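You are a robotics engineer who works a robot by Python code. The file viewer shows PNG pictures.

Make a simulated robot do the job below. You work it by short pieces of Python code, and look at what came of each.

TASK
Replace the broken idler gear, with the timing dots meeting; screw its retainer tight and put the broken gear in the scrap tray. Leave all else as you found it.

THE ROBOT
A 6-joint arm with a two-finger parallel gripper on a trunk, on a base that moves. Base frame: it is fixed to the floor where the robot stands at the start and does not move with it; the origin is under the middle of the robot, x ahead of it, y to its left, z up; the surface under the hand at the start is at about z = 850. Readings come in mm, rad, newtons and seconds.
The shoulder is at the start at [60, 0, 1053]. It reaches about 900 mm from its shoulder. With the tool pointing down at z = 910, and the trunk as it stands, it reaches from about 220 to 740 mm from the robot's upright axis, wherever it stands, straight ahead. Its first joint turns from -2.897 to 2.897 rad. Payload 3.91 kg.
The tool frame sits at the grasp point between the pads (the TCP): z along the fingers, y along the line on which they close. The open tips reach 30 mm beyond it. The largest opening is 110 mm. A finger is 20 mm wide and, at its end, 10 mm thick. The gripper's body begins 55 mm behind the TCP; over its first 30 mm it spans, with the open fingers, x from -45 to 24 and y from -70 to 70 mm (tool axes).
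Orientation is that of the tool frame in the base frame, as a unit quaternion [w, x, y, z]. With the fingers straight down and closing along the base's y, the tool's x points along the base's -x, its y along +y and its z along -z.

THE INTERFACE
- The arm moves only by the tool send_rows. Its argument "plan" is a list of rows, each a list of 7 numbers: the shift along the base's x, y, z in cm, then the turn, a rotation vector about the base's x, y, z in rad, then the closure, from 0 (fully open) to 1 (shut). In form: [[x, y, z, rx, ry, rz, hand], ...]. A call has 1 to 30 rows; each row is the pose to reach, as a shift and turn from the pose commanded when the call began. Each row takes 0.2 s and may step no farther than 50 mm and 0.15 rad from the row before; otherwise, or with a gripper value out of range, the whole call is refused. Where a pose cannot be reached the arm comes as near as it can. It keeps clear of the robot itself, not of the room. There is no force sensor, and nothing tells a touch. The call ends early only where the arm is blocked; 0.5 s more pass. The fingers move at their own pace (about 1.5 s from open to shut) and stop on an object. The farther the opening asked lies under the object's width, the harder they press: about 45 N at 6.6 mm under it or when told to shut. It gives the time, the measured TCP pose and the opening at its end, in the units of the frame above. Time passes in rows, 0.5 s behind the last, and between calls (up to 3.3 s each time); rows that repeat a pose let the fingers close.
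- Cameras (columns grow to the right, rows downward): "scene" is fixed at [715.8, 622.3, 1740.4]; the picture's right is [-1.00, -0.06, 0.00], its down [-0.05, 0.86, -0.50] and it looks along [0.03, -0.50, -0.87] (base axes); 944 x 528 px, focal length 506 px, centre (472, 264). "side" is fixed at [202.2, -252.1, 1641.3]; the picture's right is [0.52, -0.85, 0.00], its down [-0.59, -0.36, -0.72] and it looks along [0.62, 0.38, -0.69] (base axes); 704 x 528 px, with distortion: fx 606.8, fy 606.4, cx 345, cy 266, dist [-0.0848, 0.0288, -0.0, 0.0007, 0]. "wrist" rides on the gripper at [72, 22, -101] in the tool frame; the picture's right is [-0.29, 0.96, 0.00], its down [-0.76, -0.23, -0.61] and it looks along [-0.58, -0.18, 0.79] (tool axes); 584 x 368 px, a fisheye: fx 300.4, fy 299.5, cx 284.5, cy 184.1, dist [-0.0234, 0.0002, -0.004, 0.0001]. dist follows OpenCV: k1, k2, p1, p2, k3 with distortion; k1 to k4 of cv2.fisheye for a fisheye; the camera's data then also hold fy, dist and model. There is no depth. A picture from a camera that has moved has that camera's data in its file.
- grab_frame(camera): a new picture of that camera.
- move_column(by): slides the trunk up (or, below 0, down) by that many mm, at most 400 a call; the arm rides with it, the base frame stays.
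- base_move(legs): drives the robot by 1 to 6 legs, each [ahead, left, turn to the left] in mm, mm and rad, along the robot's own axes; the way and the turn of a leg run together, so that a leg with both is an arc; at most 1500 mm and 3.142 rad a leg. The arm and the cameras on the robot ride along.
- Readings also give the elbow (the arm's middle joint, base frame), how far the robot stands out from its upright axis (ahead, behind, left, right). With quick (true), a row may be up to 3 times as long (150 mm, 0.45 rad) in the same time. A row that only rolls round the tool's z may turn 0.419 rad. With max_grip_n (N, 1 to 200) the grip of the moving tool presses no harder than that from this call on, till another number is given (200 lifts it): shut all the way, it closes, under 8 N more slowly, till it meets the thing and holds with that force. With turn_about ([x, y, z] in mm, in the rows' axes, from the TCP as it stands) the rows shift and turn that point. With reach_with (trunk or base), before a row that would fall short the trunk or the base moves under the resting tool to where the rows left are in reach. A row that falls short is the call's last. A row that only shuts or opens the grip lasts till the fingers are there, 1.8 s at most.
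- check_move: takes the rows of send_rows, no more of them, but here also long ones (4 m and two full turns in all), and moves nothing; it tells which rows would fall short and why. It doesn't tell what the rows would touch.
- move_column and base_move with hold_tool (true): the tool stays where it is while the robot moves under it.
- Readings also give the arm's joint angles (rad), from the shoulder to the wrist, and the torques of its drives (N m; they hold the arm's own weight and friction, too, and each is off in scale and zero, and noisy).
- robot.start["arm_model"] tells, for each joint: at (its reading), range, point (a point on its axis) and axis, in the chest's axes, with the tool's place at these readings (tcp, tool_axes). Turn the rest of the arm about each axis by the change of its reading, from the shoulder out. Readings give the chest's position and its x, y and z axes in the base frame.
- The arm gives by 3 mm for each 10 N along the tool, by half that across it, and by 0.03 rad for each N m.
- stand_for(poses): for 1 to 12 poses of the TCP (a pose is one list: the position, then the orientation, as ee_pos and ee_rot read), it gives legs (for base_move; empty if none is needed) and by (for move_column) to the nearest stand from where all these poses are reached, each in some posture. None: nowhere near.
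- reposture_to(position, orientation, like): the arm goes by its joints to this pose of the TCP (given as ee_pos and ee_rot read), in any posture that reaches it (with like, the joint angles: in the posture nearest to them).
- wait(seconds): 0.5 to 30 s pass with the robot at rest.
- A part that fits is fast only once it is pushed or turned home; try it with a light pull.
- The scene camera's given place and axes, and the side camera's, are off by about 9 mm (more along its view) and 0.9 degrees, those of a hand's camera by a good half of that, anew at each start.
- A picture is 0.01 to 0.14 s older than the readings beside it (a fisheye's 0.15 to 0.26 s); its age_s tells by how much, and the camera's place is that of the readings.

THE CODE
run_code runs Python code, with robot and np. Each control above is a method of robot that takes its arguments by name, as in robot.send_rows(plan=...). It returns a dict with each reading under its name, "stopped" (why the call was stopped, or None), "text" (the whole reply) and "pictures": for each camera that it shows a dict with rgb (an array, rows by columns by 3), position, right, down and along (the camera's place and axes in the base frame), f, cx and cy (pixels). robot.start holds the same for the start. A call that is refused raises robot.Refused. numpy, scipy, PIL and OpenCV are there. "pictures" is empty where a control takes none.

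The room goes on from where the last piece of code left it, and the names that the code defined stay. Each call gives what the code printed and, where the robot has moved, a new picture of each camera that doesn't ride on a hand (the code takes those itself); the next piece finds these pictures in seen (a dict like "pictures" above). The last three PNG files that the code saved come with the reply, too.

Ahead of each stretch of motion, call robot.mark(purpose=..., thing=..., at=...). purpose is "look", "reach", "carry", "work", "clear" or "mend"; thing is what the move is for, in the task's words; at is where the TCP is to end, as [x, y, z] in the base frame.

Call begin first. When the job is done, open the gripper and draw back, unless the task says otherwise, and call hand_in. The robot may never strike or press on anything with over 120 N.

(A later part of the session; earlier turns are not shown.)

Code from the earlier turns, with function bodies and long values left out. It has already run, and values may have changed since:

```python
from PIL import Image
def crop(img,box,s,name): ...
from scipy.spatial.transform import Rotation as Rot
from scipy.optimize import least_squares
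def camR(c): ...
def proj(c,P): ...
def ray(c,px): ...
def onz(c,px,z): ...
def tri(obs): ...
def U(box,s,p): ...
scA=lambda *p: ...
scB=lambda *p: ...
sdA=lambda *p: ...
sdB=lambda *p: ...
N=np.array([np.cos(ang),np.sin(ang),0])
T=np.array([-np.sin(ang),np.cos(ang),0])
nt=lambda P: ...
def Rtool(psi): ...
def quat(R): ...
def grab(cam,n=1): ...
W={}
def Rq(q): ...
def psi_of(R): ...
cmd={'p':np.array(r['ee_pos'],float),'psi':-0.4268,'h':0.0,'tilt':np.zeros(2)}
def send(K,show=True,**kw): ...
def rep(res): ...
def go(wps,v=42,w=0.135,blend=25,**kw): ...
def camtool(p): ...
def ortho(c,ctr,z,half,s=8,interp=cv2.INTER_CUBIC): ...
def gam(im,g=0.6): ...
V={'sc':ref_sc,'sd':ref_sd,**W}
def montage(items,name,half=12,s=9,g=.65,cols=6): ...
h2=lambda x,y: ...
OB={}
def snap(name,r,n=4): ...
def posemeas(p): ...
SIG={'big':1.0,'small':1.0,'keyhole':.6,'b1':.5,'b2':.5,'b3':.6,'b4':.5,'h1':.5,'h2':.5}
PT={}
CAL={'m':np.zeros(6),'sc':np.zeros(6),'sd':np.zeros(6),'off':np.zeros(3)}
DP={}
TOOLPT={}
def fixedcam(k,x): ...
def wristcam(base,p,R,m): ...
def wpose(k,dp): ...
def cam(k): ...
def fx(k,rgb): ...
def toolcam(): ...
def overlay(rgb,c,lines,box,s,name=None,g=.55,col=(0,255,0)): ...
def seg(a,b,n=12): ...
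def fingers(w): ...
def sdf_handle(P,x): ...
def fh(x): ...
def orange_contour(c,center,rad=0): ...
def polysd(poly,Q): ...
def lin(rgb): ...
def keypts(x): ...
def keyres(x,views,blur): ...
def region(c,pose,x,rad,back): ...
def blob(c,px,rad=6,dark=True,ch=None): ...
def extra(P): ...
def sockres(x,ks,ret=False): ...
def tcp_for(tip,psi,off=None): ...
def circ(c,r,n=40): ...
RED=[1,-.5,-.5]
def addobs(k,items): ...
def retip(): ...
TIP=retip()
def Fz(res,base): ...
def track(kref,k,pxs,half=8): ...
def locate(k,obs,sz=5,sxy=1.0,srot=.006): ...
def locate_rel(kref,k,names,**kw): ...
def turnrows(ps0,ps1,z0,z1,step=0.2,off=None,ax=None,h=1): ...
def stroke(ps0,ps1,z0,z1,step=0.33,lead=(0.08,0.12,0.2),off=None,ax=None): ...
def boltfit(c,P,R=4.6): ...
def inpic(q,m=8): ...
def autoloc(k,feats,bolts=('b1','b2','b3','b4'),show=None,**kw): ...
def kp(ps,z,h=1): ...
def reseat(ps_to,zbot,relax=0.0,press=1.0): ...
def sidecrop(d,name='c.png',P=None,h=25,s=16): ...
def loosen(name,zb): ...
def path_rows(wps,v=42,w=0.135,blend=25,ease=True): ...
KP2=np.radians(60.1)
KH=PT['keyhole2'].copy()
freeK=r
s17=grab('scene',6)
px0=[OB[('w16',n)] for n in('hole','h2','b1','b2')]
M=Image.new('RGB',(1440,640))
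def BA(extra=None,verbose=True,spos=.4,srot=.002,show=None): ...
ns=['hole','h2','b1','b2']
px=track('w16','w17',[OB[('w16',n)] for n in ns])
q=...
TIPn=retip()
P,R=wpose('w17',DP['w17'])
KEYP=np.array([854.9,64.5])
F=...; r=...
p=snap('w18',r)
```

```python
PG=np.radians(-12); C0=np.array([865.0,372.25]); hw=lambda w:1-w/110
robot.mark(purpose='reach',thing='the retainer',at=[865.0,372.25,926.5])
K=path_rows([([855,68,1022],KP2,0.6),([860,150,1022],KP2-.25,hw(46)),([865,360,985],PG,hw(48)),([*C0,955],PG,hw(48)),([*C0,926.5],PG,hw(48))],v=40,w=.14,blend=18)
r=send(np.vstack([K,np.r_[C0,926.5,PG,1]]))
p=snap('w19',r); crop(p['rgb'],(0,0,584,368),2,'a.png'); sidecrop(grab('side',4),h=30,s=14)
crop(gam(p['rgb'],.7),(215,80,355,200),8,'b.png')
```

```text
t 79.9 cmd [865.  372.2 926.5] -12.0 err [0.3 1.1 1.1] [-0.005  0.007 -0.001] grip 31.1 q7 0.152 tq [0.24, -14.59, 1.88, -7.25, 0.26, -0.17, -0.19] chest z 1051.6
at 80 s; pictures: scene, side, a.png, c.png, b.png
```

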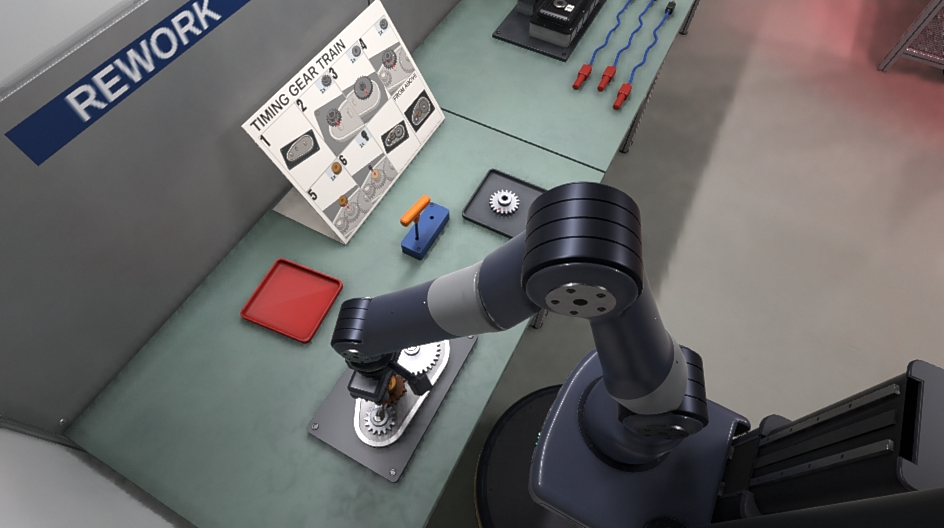

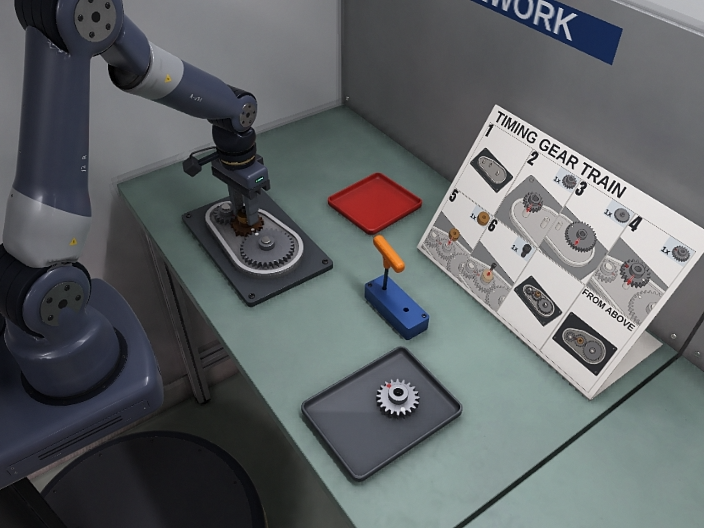

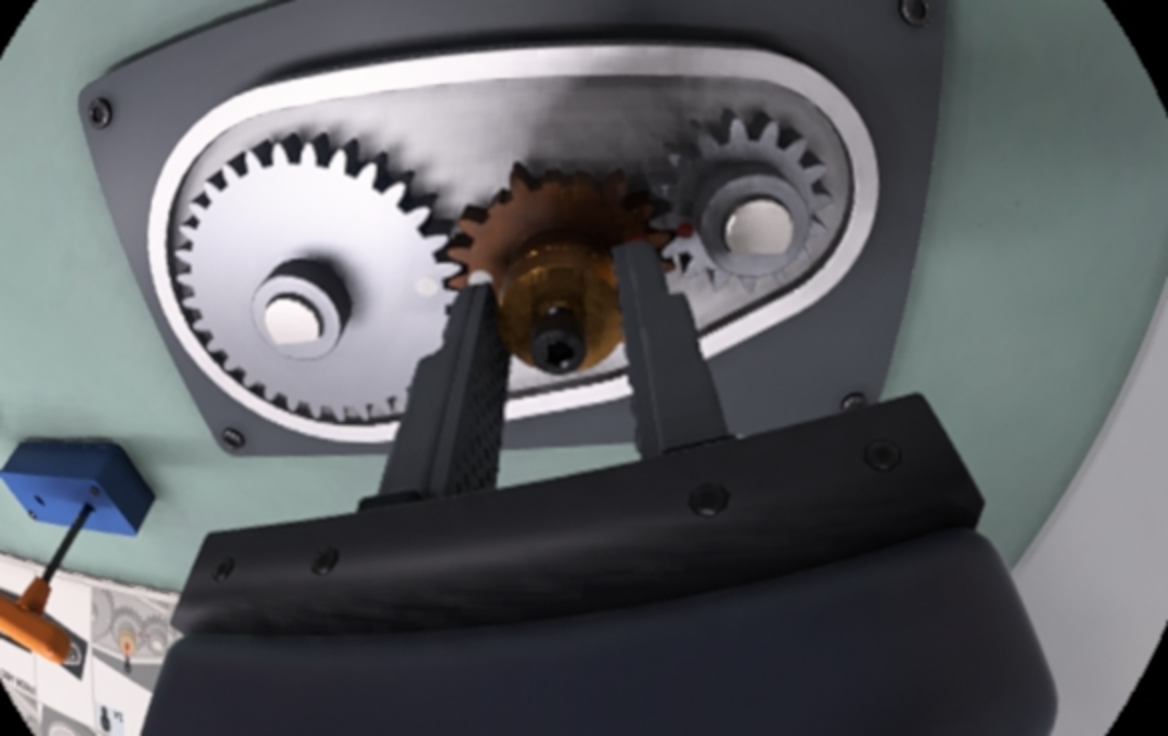

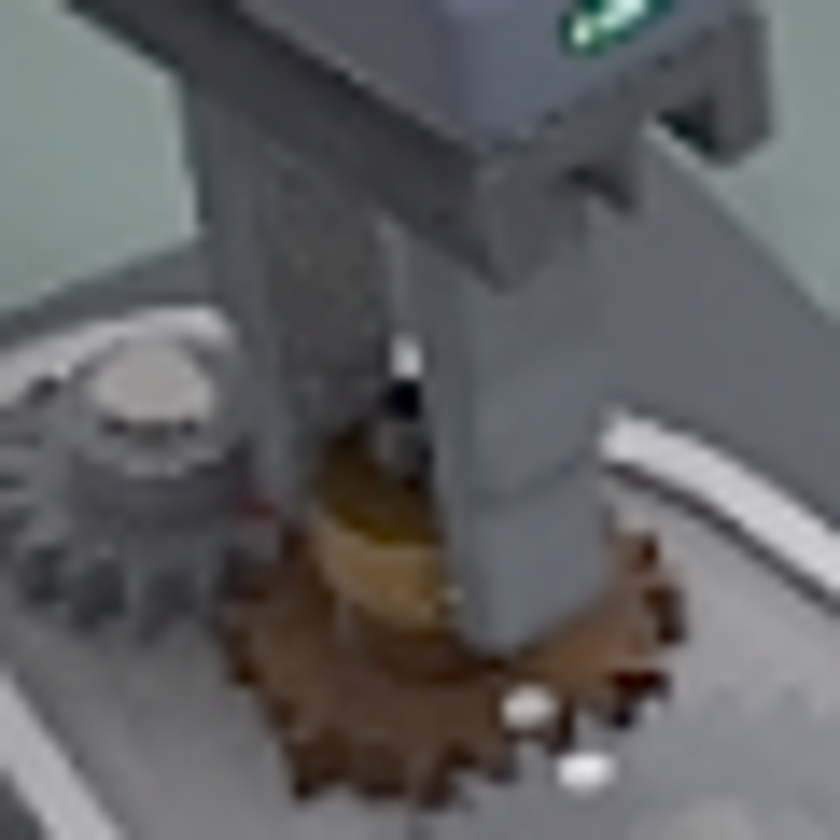

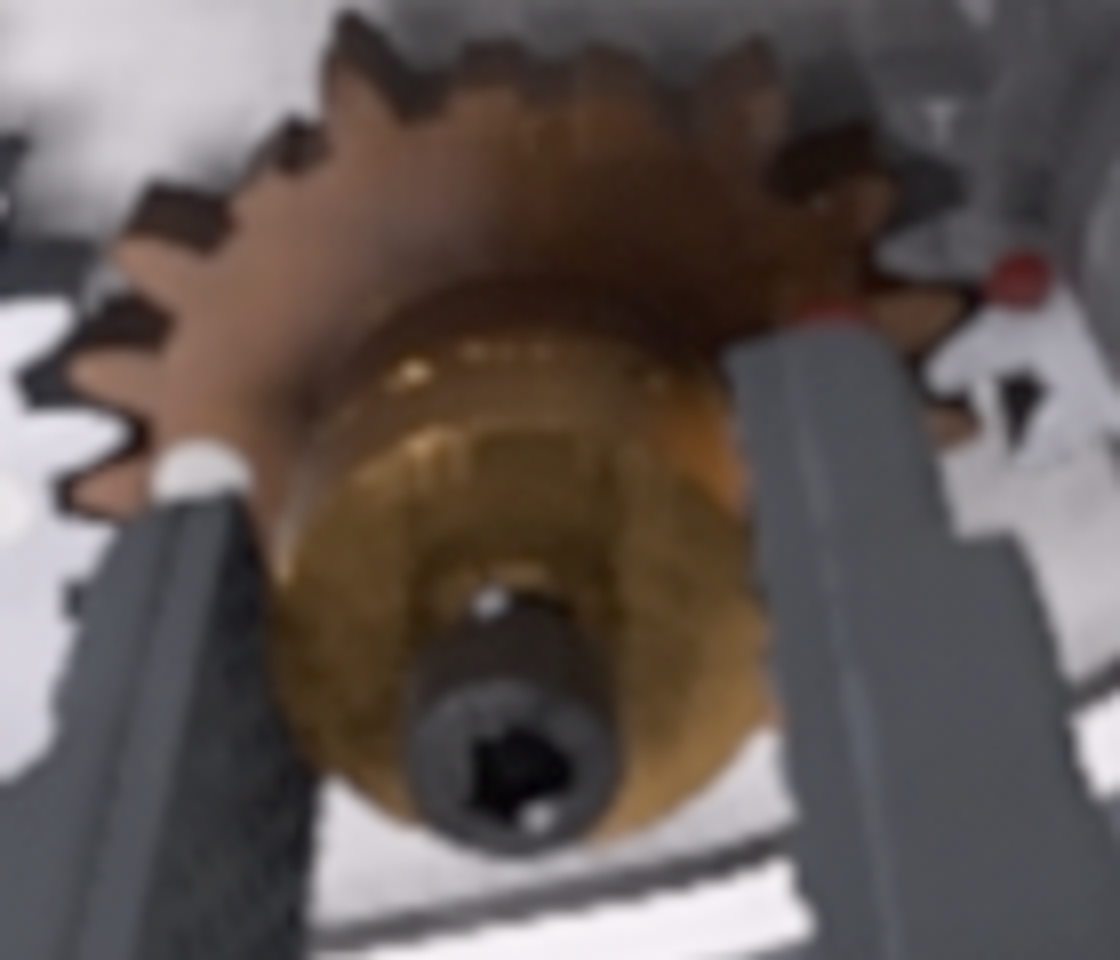

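```python
freeR=r
robot.mark(purpose='carry',thing='the retainer with its screw',at=[865.0,372.25,960.0])
r=send([[*C0,929,PG,1],[*C0,933,PG,1],[*C0,938,PG,1]]); F=Fz(r,freeR); print(F)
if min(F)>-6:
    r=send([[*C0,945,PG,1],[*C0,954,PG,1],[*C0,959,PG,1],[*C0,960,PG,1]]); print(Fz(r,freeR))
p=snap('w20',r); crop(p['rgb'],(0,0,584,368),2,'a.png'); d20=grab('side',4); sidecrop(d20,h=30,s=14)
crop(gam(p['rgb'],.7),(215,60,355,200),7,'b.png')
```

```text
t 80.9 cmd [865.  372.2 938. ] -12.0 err [ 1.  -0.1 -0.9] [-0.004  0.004 -0.001] grip 31.1 q7 0.148 tq [-0.69, -15.17, 2.03, -6.29, 0.14, 0.14, -0.09] chest z 1051.6
(np.float64(-1.4), np.float64(3.9))
t 82.2 cmd [865.  372.2 960. ] -12.0 err [1.  0.1 0.2] [-0.004  0.004 -0.001] grip 31.1 q7 0.148 tq [0.17, -14.44, 1.81, -6.27, 0.29, 0.08, -0.14] chest z 1051.6
(np.float64(0.4), np.float64(3.8))
at 82 s; pictures: scene, side, a.png, c.png, b.png
```

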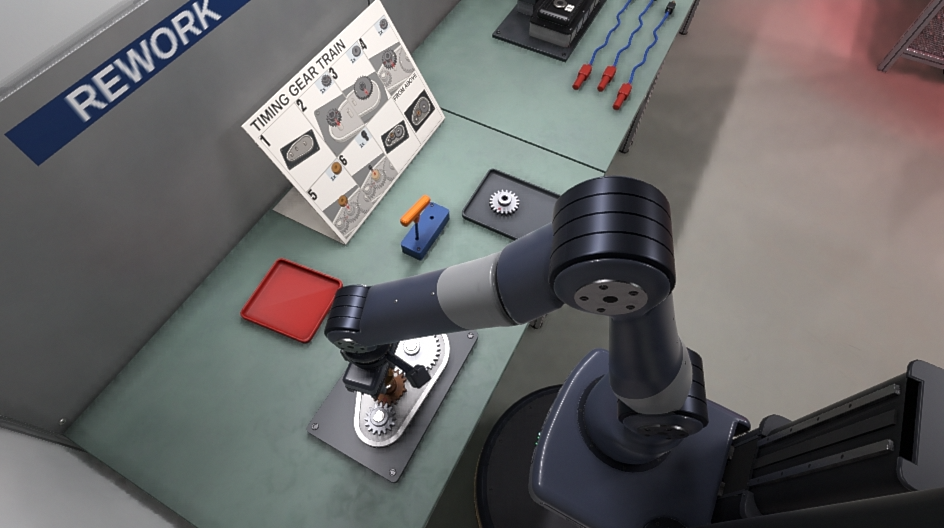

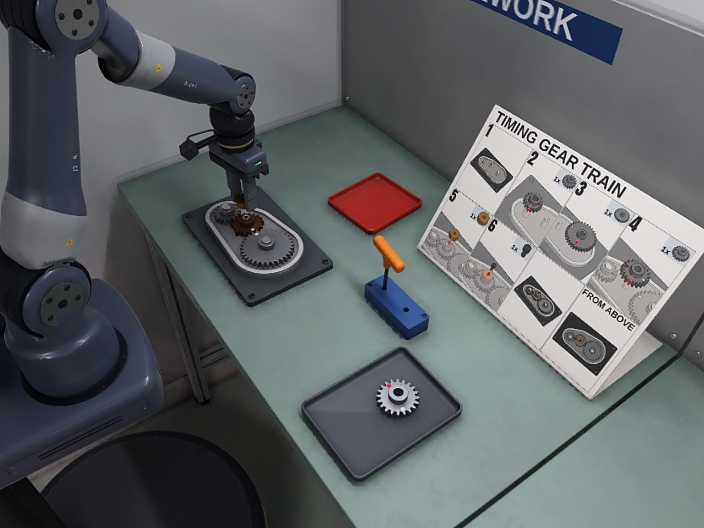

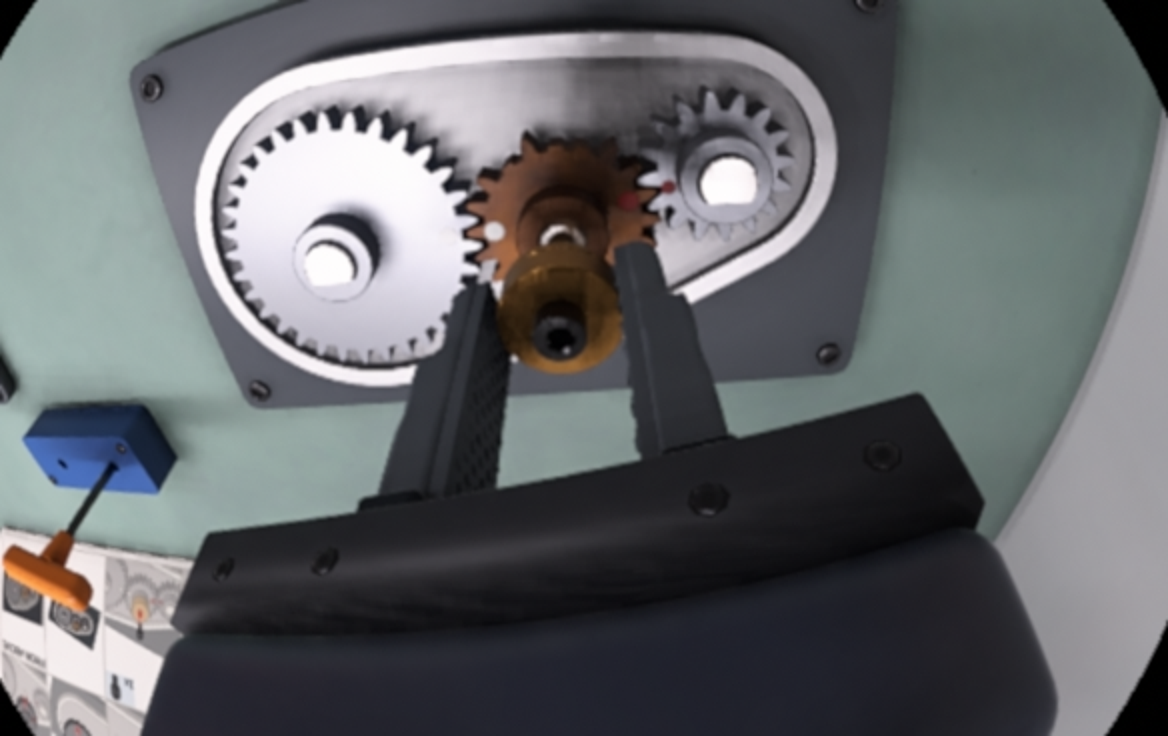

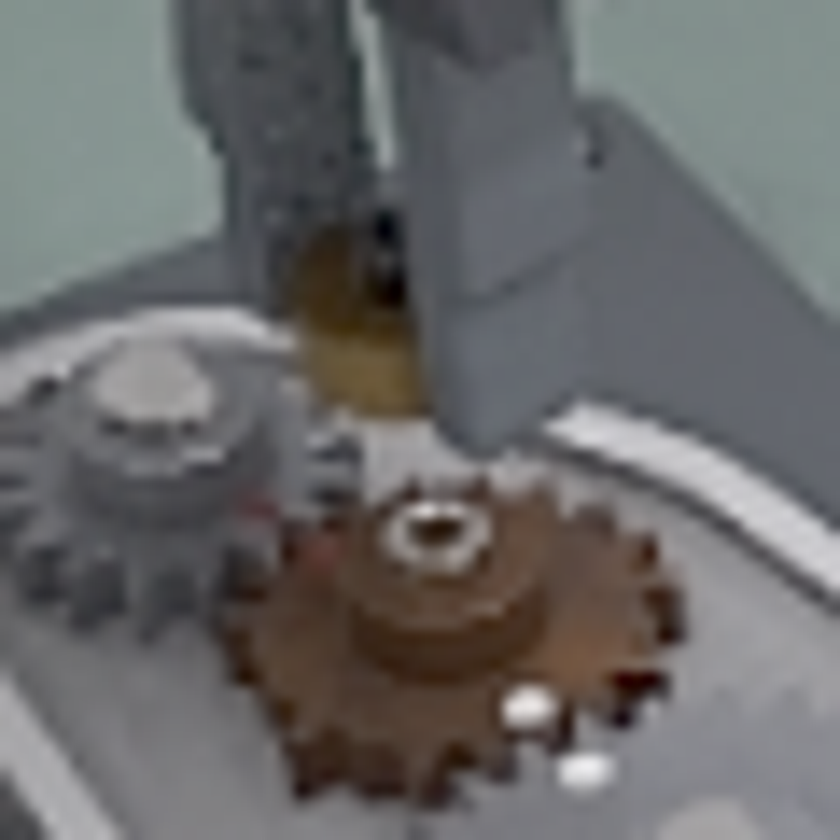

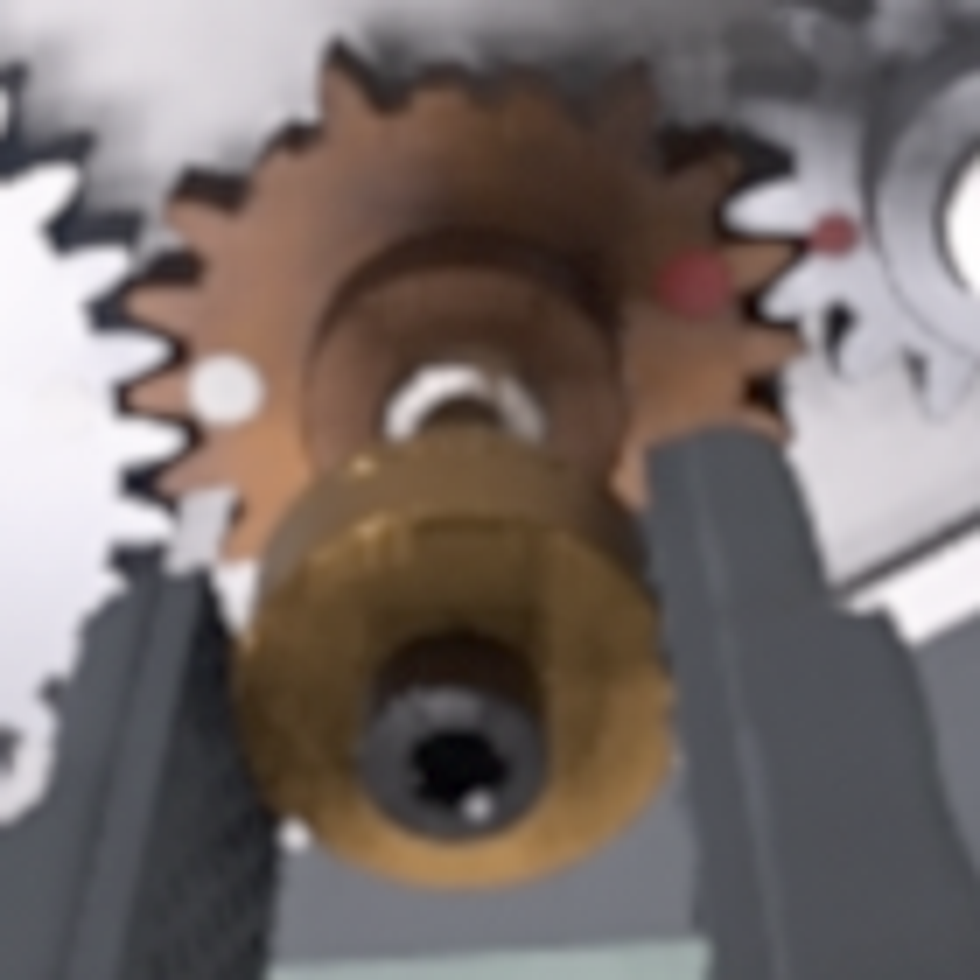

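```python
RB=(640*N+465*T)[:2]; print(RB)
robot.mark(purpose='carry',thing='the retainer with its screw',at=[*RB.tolist(),882.7])
K=path_rows([([*(RB+[8,18]),945],PG,1),([*RB,915],PG,1),([*RB,896],PG,1)],v=38,blend=18)[:-1]
K=np.vstack([K,[[*RB,891,PG,1],[*RB,887,PG,1],[*RB,884.3,PG,1],[*RB,882.7,PG,1]]])
r=send(K)
p=snap('w21',r); crop(p['rgb'],(0,0,584,368),2,'a.png'); d21=grab('side',4); sidecrop(d21,P=[*RB,865],h=30,s=14)
crop(gam(p['rgb'],.7),(215,80,355,200),8,'b.png')
```

```text
[774.6522738  160.43333413]
t 85.2 cmd [774.7 160.4 882.7] -12.0 err [0.5 0.6 0.2] [-0.004  0.004 -0.001] grip 31.1 q7 -0.431 tq [-0.83, -15.06, 1.81, -5.67, 0.11, -0.02, -0.04] chest z 1052.8
at 85 s; pictures: scene, side, a.png, c.png, b.png
```

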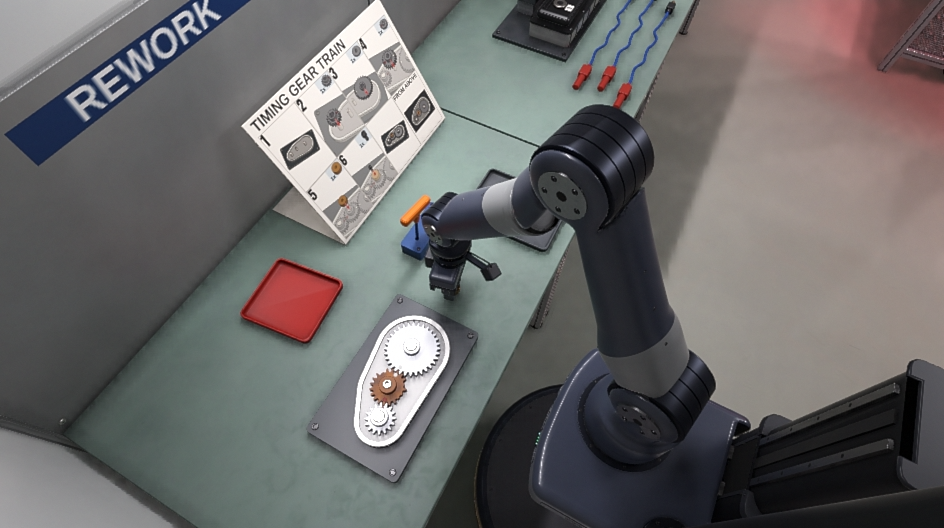

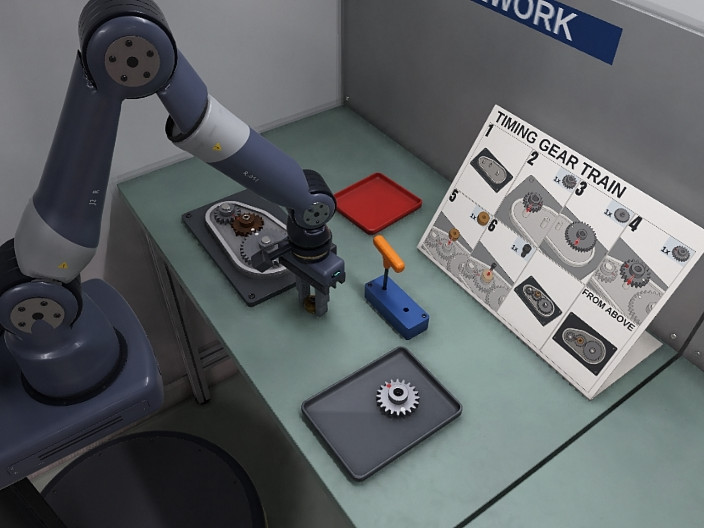

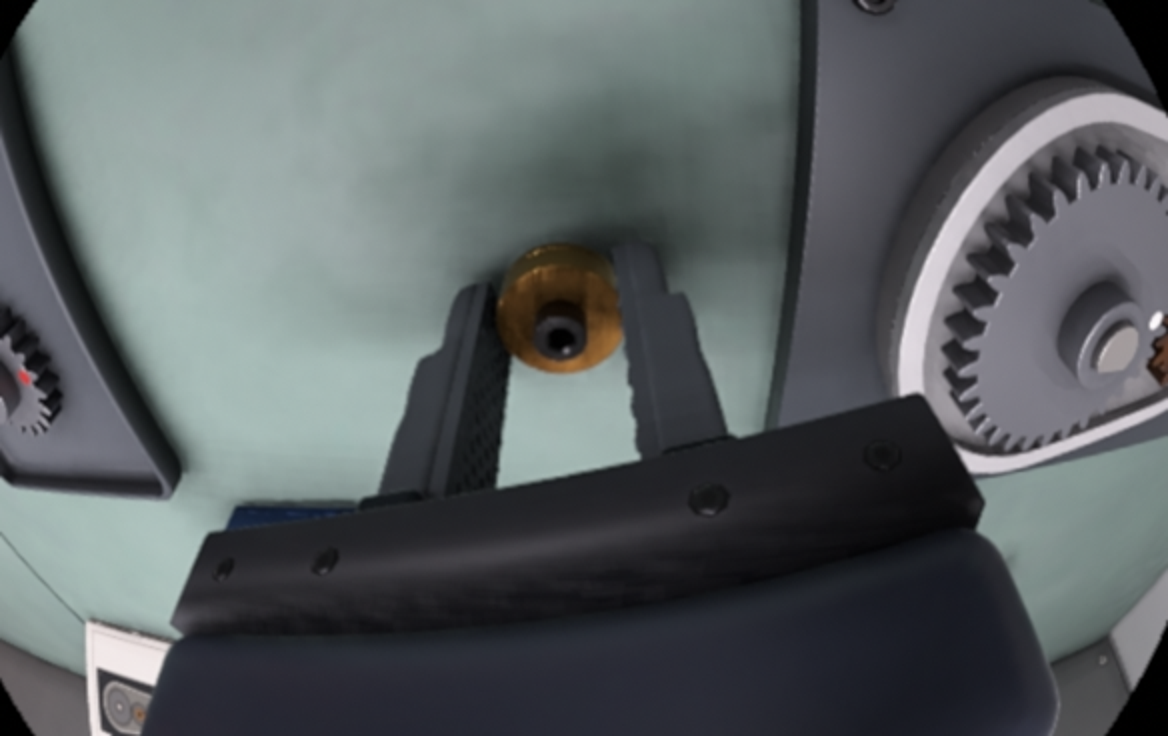

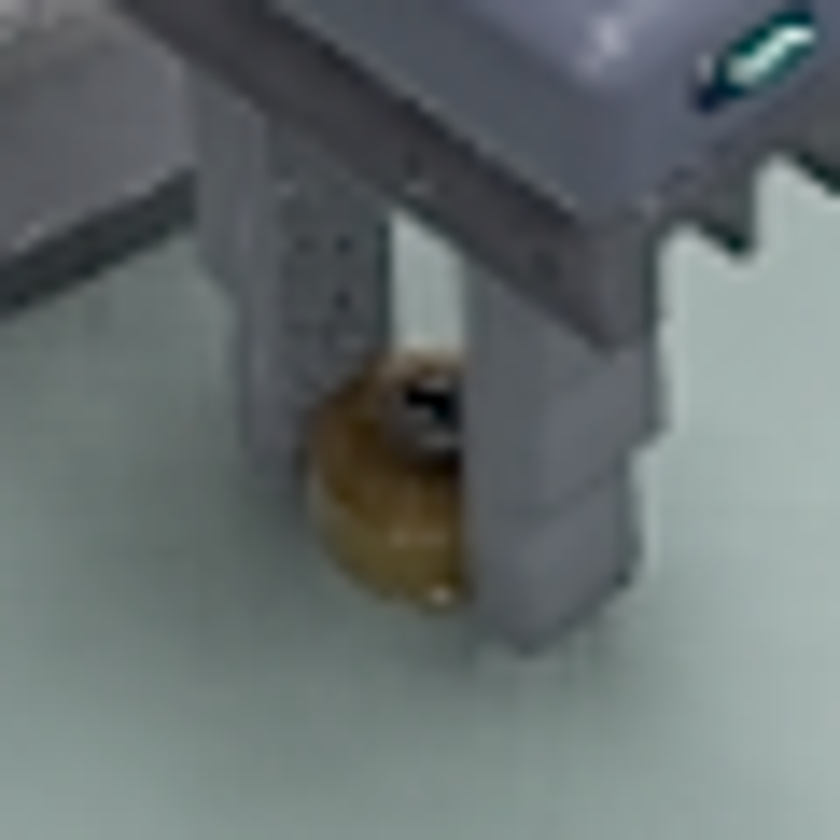

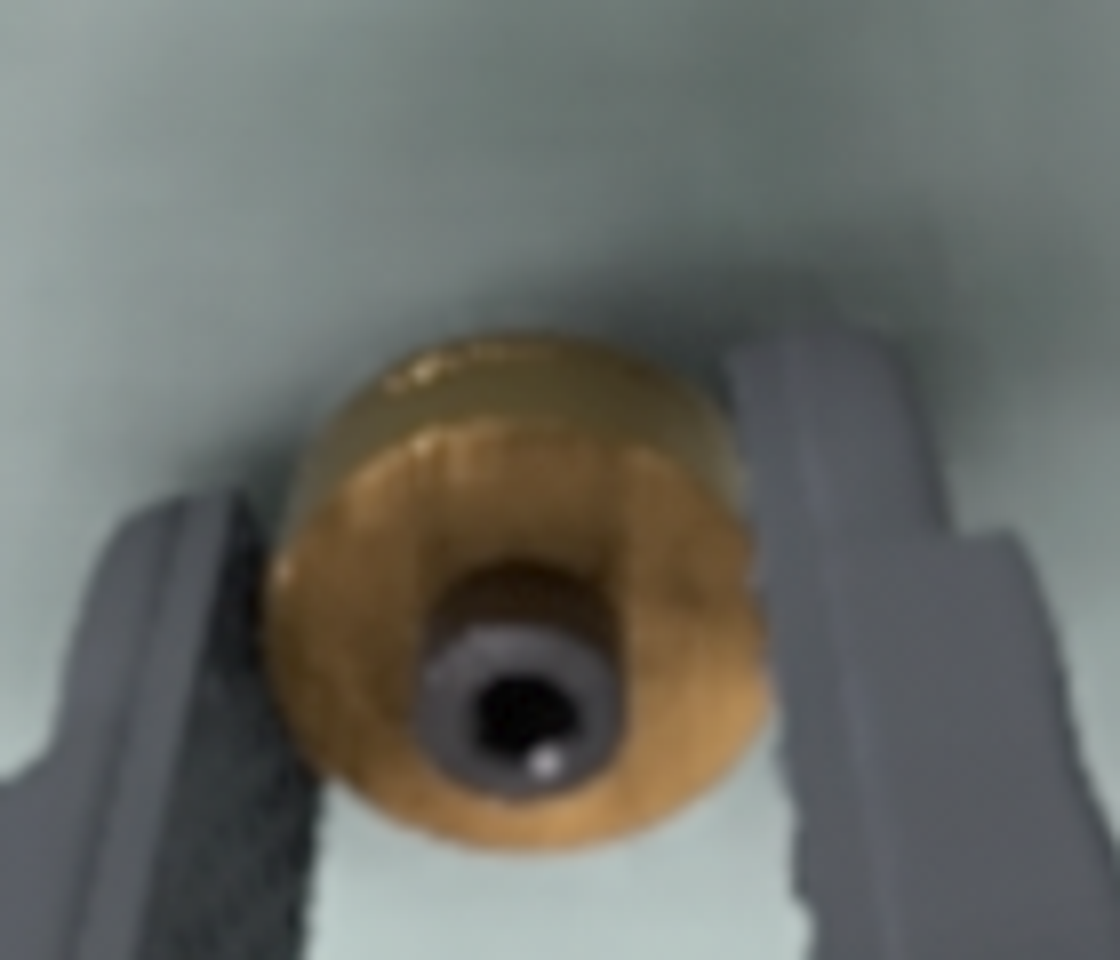

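```python
for k in('w19','w20','w21'): print(k,[x.round(4) for x in posemeas(W[k])])
c=cam('w21')
# plate edge along b1-b2 at several heights, holder base
e=(PT['b1']-PT['b2']); e/=np.linalg.norm(e); nrm=np.array([e[1],-e[0],0]); print(e,nrm)
crop(gam(W['w21']['rgb'],.6),(360,0,460,120),10,'a.png')
cr=[('sc',(346,245)),('sd',(417,247)),('w17',h2(389,373)),('w18',h2(375,411)),('w6',h2(854,8)),('w3',h2(1050,375)),('w21',h2(87,621)),('w20',h2(2,527))]
montage([(k,V[k]['rgb'],np.array(q,float)) for k,q in cr],'b.png',half=12,s=12,cols=4)
```

```text
w19 [array([0.3 , 1.05, 1.1 ]), array([ 3.1121,  0.7286, -0.4581]), array([-0.0053,  0.0066, -0.001 ]), array([-0.0033,  0.0058, -0.0015])]
w20 [array([1.  , 0.05, 0.2 ]), array([ 1.873 ,  1.2735, -0.407 ]), array([-0.0036,  0.0044, -0.001 ]), array([-0.0018,  0.0042, -0.0015])]
w21 [array([0.5477, 0.5667, 0.2   ]), array([ 2.1291,  0.4743, -0.1958]), array([-0.0036,  0.0044, -0.001 ]), array([-0.0014,  0.0038, -0.0024])]
[ 9.17129532e-01 -3.98589281e-01  8.20960908e-05] [-0.39858928 -0.91712953  0.        ]
at 85 s; pictures: a.png, b.png
```

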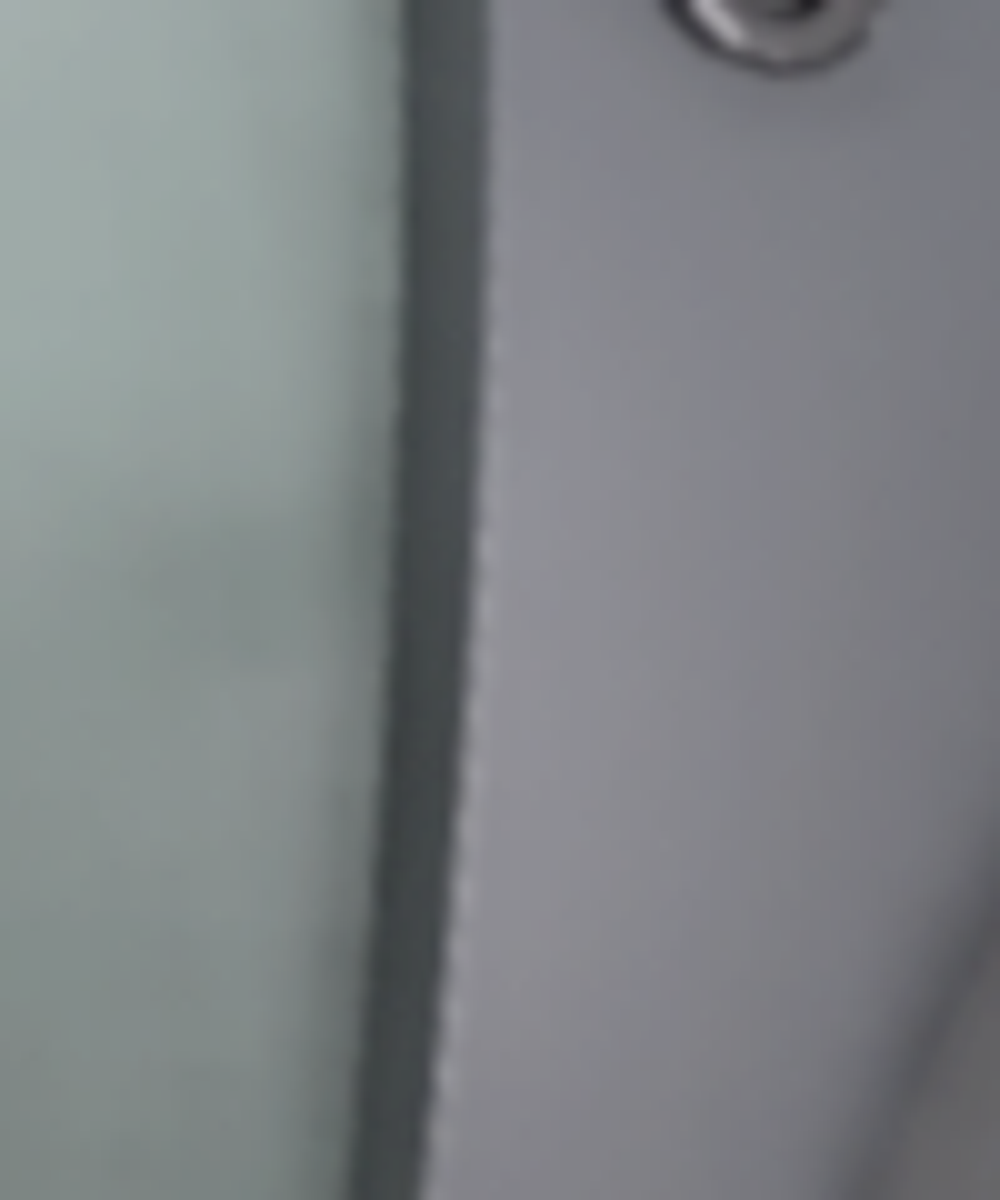

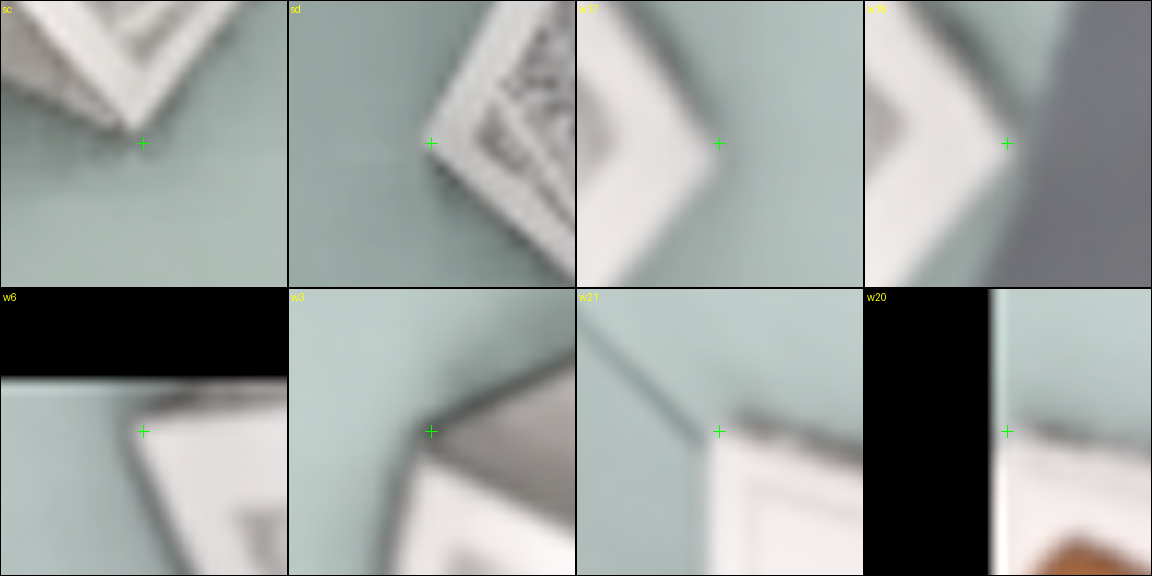

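```python
ob=[(cam('sc'),np.array([345.3,244.2])),(cam('sd'),np.array([416.2,247])),(cam('w17'),h2(389,373)+[.3,1.2]),(cam('w18'),h2(375,411)+[1,.3]),(cam('w6'),h2(854,8)+[-1.3,-.6]),(cam('w3'),h2(1050,375)+[-1,.8])]
print(tri(ob))
for y,xt,xb in[(100,490,403),(600,472,389),(1100,432,358)]:
    Pt=onz(c,U((360,0),10,(xt,y)),860.2); o=c['position']; d=ray(c,U((360,0),10,(xb,y)))[0]
    t=((Pt-o)@nrm)/(d@nrm); print(Pt.round(1),(o+t*d).round(1))
tc=toolcam()
L=[circ([0,0,z],16) for z in(20,32)]+[circ([0,0,12],6.5)]
overlay(W['w21']['rgb'],tc,L,(235,105,330,200),10,'a.png',g=.7)
```

```text
(array([1003.73836829,   75.32397668,  853.34506859]), [array([-0. ,  0.2]), array([-0.4,  0.4]), array([-0.1, -0. ]), array([-0.6, -0.1]), array([-0.2, -0.6]), array([0.5, 0.6])])
[734.5 244.6 860.2] [735.4 244.2 849.4]
[755.9 235.2 860.2] [758.5 234.  849.4]
[778.8 225.1 860.2] [783.  223.3 849.9]
at 85 s; pictures: a.png
```

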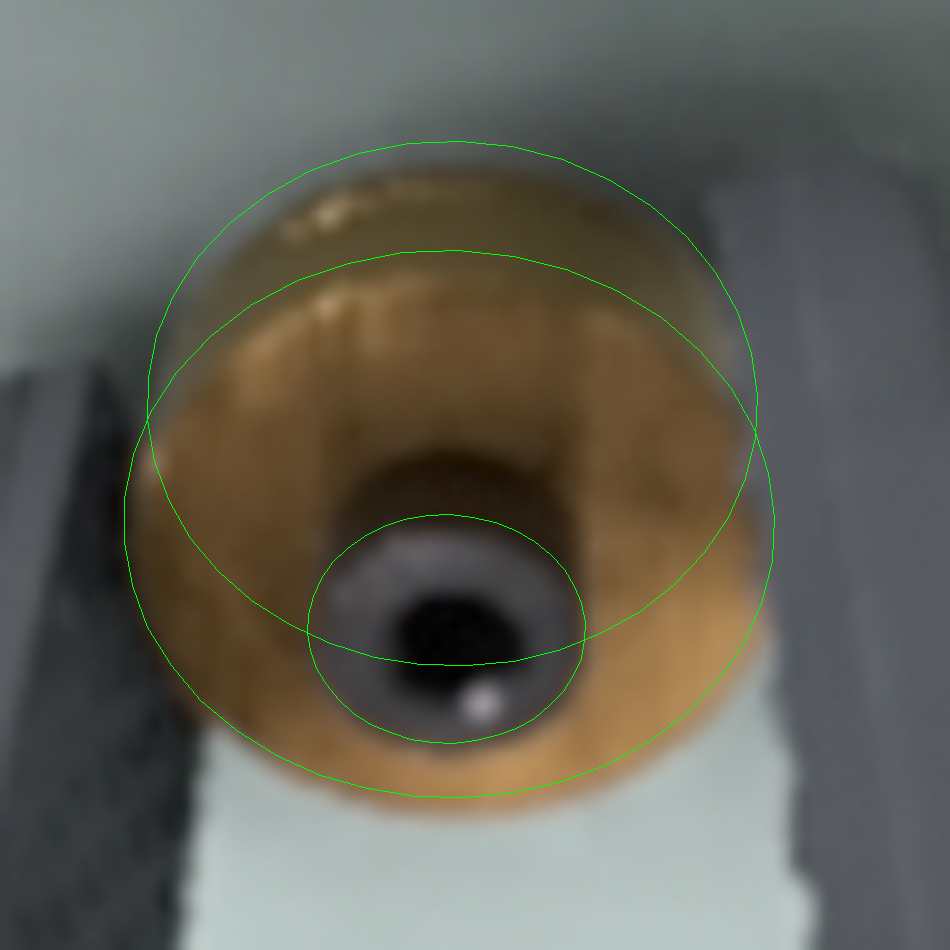

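```python
free21=r
r=send([[*RB,881.2,PG,1],[*RB,880.1,PG,1],[*RB,880.0,PG,1]]); print(Fz(r,free21))
p=snap('w22',r)
overlay(p['rgb'],tc,L,(235,105,330,200),10,'a.png',g=.7)
```

```text
t 85.8 cmd [774.7 160.4 880. ] -12.0 err [0.1 1.2 0.2] [-0.004  0.004 -0.001] grip 31.1 q7 -0.431 tq [0.15, -15.67, 1.91, -5.36, 0.18, 0.12, -0.11] chest z 1052.8
(np.float64(-1.5), np.float64(1.6))
at 86 s; pictures: scene, side, a.png
```

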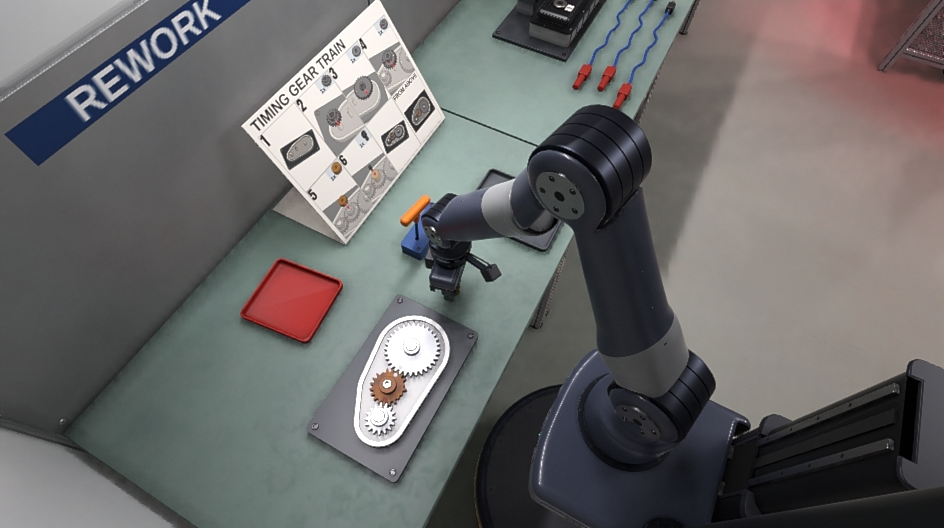

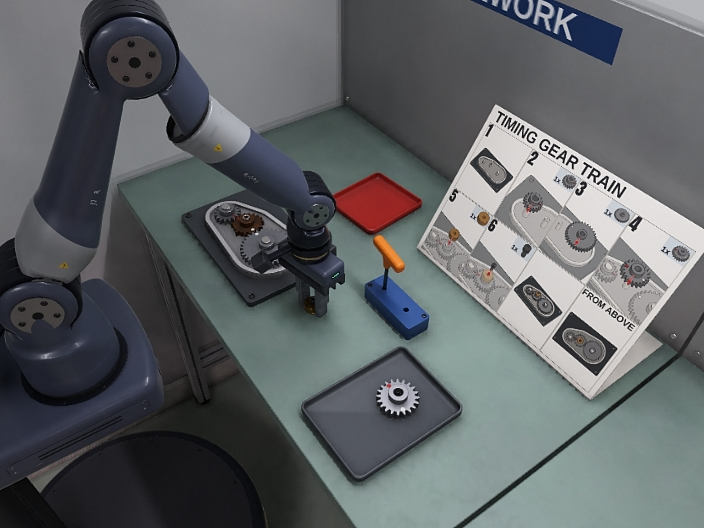

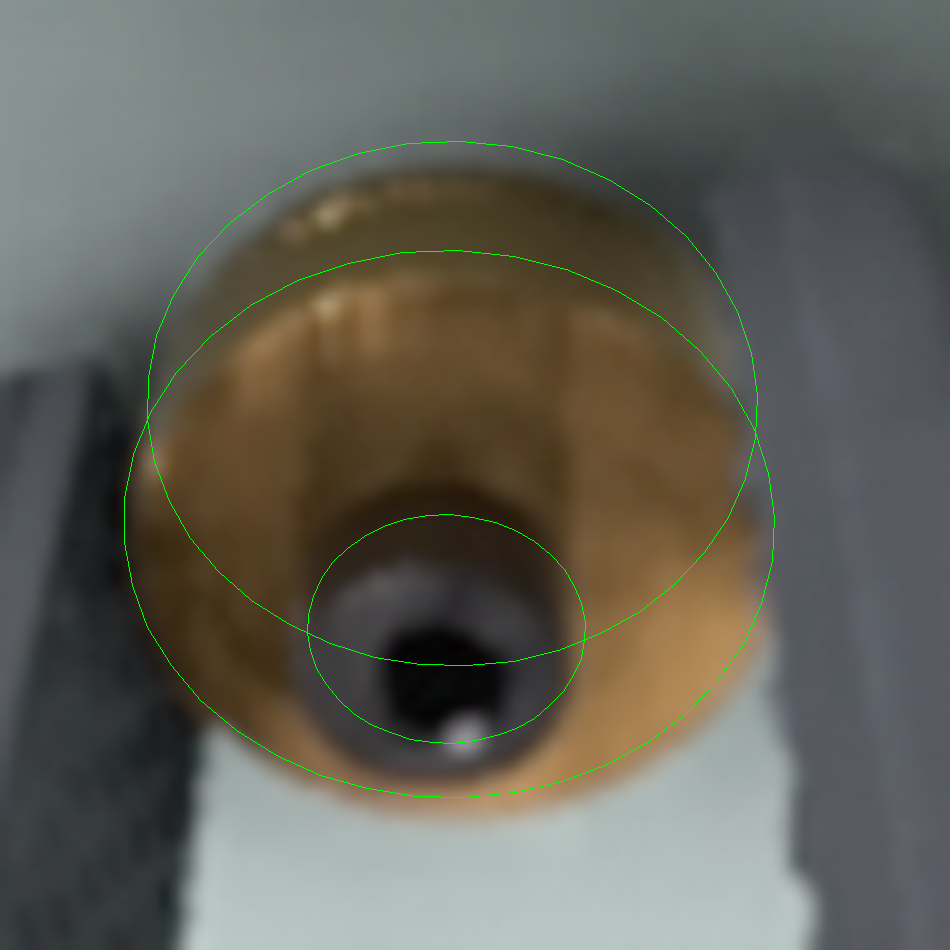

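```python
r=send([[*RB,878.9,PG,1],[*RB,878.2,PG,1]]); print(Fz(r,free21))
p=snap('w23',r); a=overlay(p['rgb'],tc,L,(235,105,330,200),7,g=.7)
robot.mark(purpose='clear',thing='the retainer',at=[*RB.tolist(),878.8])
r=send([[*RB,878.8,PG,hw(35)],[*RB,878.8,PG,hw(46)]]); print(Fz(r,free21))
p=snap('w24',r); b=overlay(p['rgb'],tc,L,(235,105,330,200),7,g=.7)
Image.fromarray(np.hstack([np.array(a),np.array(b)])).save('a.png')
```

```text
t 86.3 cmd [774.7 160.4 878.2] -12.0 err [0.3 0.9 2. ] [-0.002  0.004 -0.003] grip 31.1 q7 -0.433 tq [-0.3, -13.05, 1.88, -5.24, 0.41, -0.36, -0.08] chest z 1052.9
(np.float64(5.1), np.float64(2.2))
t 87.1 cmd [774.7 160.4 878.8] -12.0 err [-0.2  1.   1.3] [ 0.     0.002 -0.001] grip 46.4 q7 -0.44 tq [-0.89, -12.98, 1.98, -5.14, 0.25, -0.14, 0.0] chest z 1052.8
(np.float64(5.3), np.float64(2.7))
at 87 s; pictures: scene, side, a.png
```

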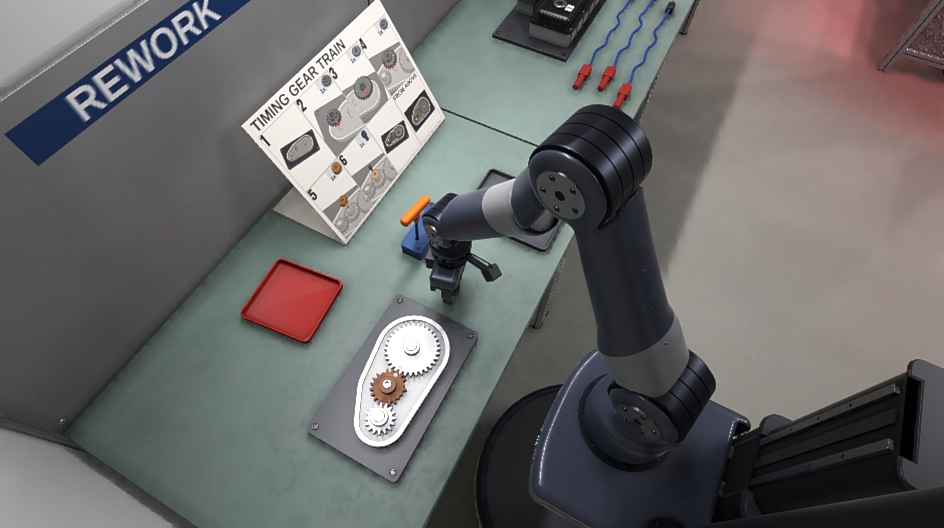

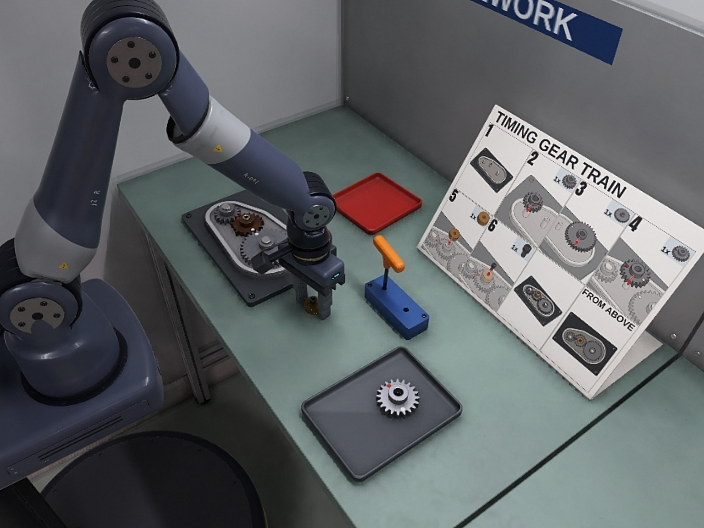

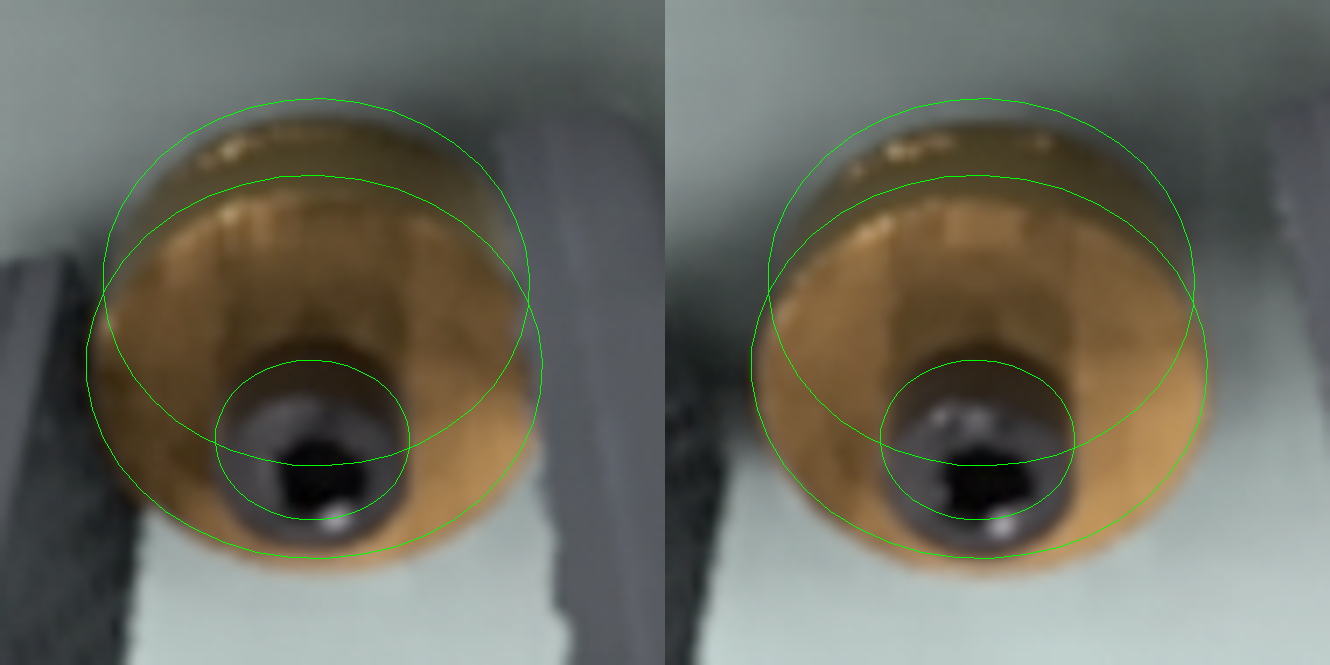

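```python
OB[('w19','smr')]=blob(W['w19'],U((215,80),8,(1022,281)),6,False,RED); OB[('w19','bigw')]=h2(427,286)
for n,px in[('b2',(99,113)),('b1',(232,438)),('b3',(915,9)),('hole',(40,499))]: OB[('w19',n)]=h2(*px)
OB[('w20','smr')]=blob(W['w20'],U((215,60),7,(832,234)),5,False,RED); OB[('w20','idr')]=blob(W['w20'],U((215,60),7,(696,284)),7,False,RED); OB[('w20','idw')]=U((215,60),7,(225,390))
for n,px in[('b2',(151,88)),('b1',(259,390)),('b4',(828,354)),('hole',(62,464)),('h2',(121,449))]: OB[('w20',n)]=h2(*px)
ks=[k for k in OB if k[0] in('w19','w20')]; montage([(f'{k[0]} {k[1]}',V[k[0]]['rgb'],OB[k]) for k in ks],'a.png',half=12,s=8,cols=7)
W['w19']['loose']=1.5
BA(extra,verbose=False,show=['w19','w20'])
c=cam('w20'); L2=[circ([*PT['screw'][:2],z],rr) for z,rr in[(893.6,14),(882.6,14),(896.5,7)]]
overlay(c['rgb'],c,L2,(245,80,315,140),14,'b.png',g=.7)
c=fx('sd',d21['rgb']); q=proj(c,[865,372,893])[0].astype(int)
overlay(c['rgb'],c,L2,(q[0]-18,q[1]-14,q[0]+18,q[1]+16),26,'c.png',g=.6)
```

```text
w19 {'smr': (0.1, 0.2), 'bigw': (-0.1, -0.3), 'b2': (0.1, -0.2), 'b1': (0.4, -0.3), 'b3': (-0.1, 0.1), 'hole': (-0.2, 0.3)}
w20 {'smr': (0.5, -0.3), 'idr': (-0.3, 0.4), 'idw': (-0.1, 0.0), 'b2': (-0.5, -0.2), 'b1': (0.2, 0.2), 'b4': (0.0, 0.1), 'hole': (-0.0, -0.1), 'h2': (-0.3, -0.3)}
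w1 [ 0.89  0.51 -0.58] [-0.1 -0.5  1.5]
w17 [-0.13  0.07 -0.02] [ 0.   1.6 -1.3]
w19 [-0.24  0.52  0.23] [-4.6  4.5 -1.8]
w2 [ 0.39 -0.14  0.44] [ 0.6  1.4 -0.3]
w20 [-0.1  -0.21  0.4 ] [-1.9  3.4 -1.8]
w3 [-0.32 -0.12 -0.3 ] [-0.1 -0.1  8.2]
w4 [ 0.09  0.51 -0.84] [-0.6  0.1  2.3]
w5 [ 0.29  0.06 -0.25] [ 1.7 -1.6 -2.1]
w6 [-0.12 -0.52 -0.64] [-2.2  0.7  2.5]
w7 [ 0.71 -0.32  0.38] [-0.3  5.2  3. ]
cost 74.0 mount [ 3.63  3.31 -3.39] [ 1.  -1.5 -5. ] +- [0.4  0.3  0.51] [1.2 1.8 1.4] off [ 1.26  0.84 -0.32]
{'b1': [872.17, 197.48, 861.2], 'b2': [731.43, 259.31, 861.17], 'b3': [840.7, 505.47, 861.13], 'b4': [981.12, 443.08, 861.13], 'big': [833.25, 301.27, 896.58], 'bigw': [849.57, 336.75, 882.77], 'h1': [834.17, -22.37, 879.08], 'h2': [848.4, 89.1, 879.1], 'hole': [830.65, 9.66, 878.33], 'idr': [867.55, 395.23, 882.65], 'idw': [855.99, 350.88, 882.65], 'keyhole': [855.25, 64.43, 878.4], 'keyhole2': [854.81, 64.55, 878.39], 'new': [680.51, -55.62, 875.53], 'newred': [690.12, -34.55, 864.79], 'ret': [865.47, 372.17, 906.5], 'screw': [865.53, 372.28, 914.4], 'small': [871.32, 426.39, 896.75], 'smr': [868.99, 408.62, 882.59]}
at 87 s; pictures: a.png, b.png, c.png
```

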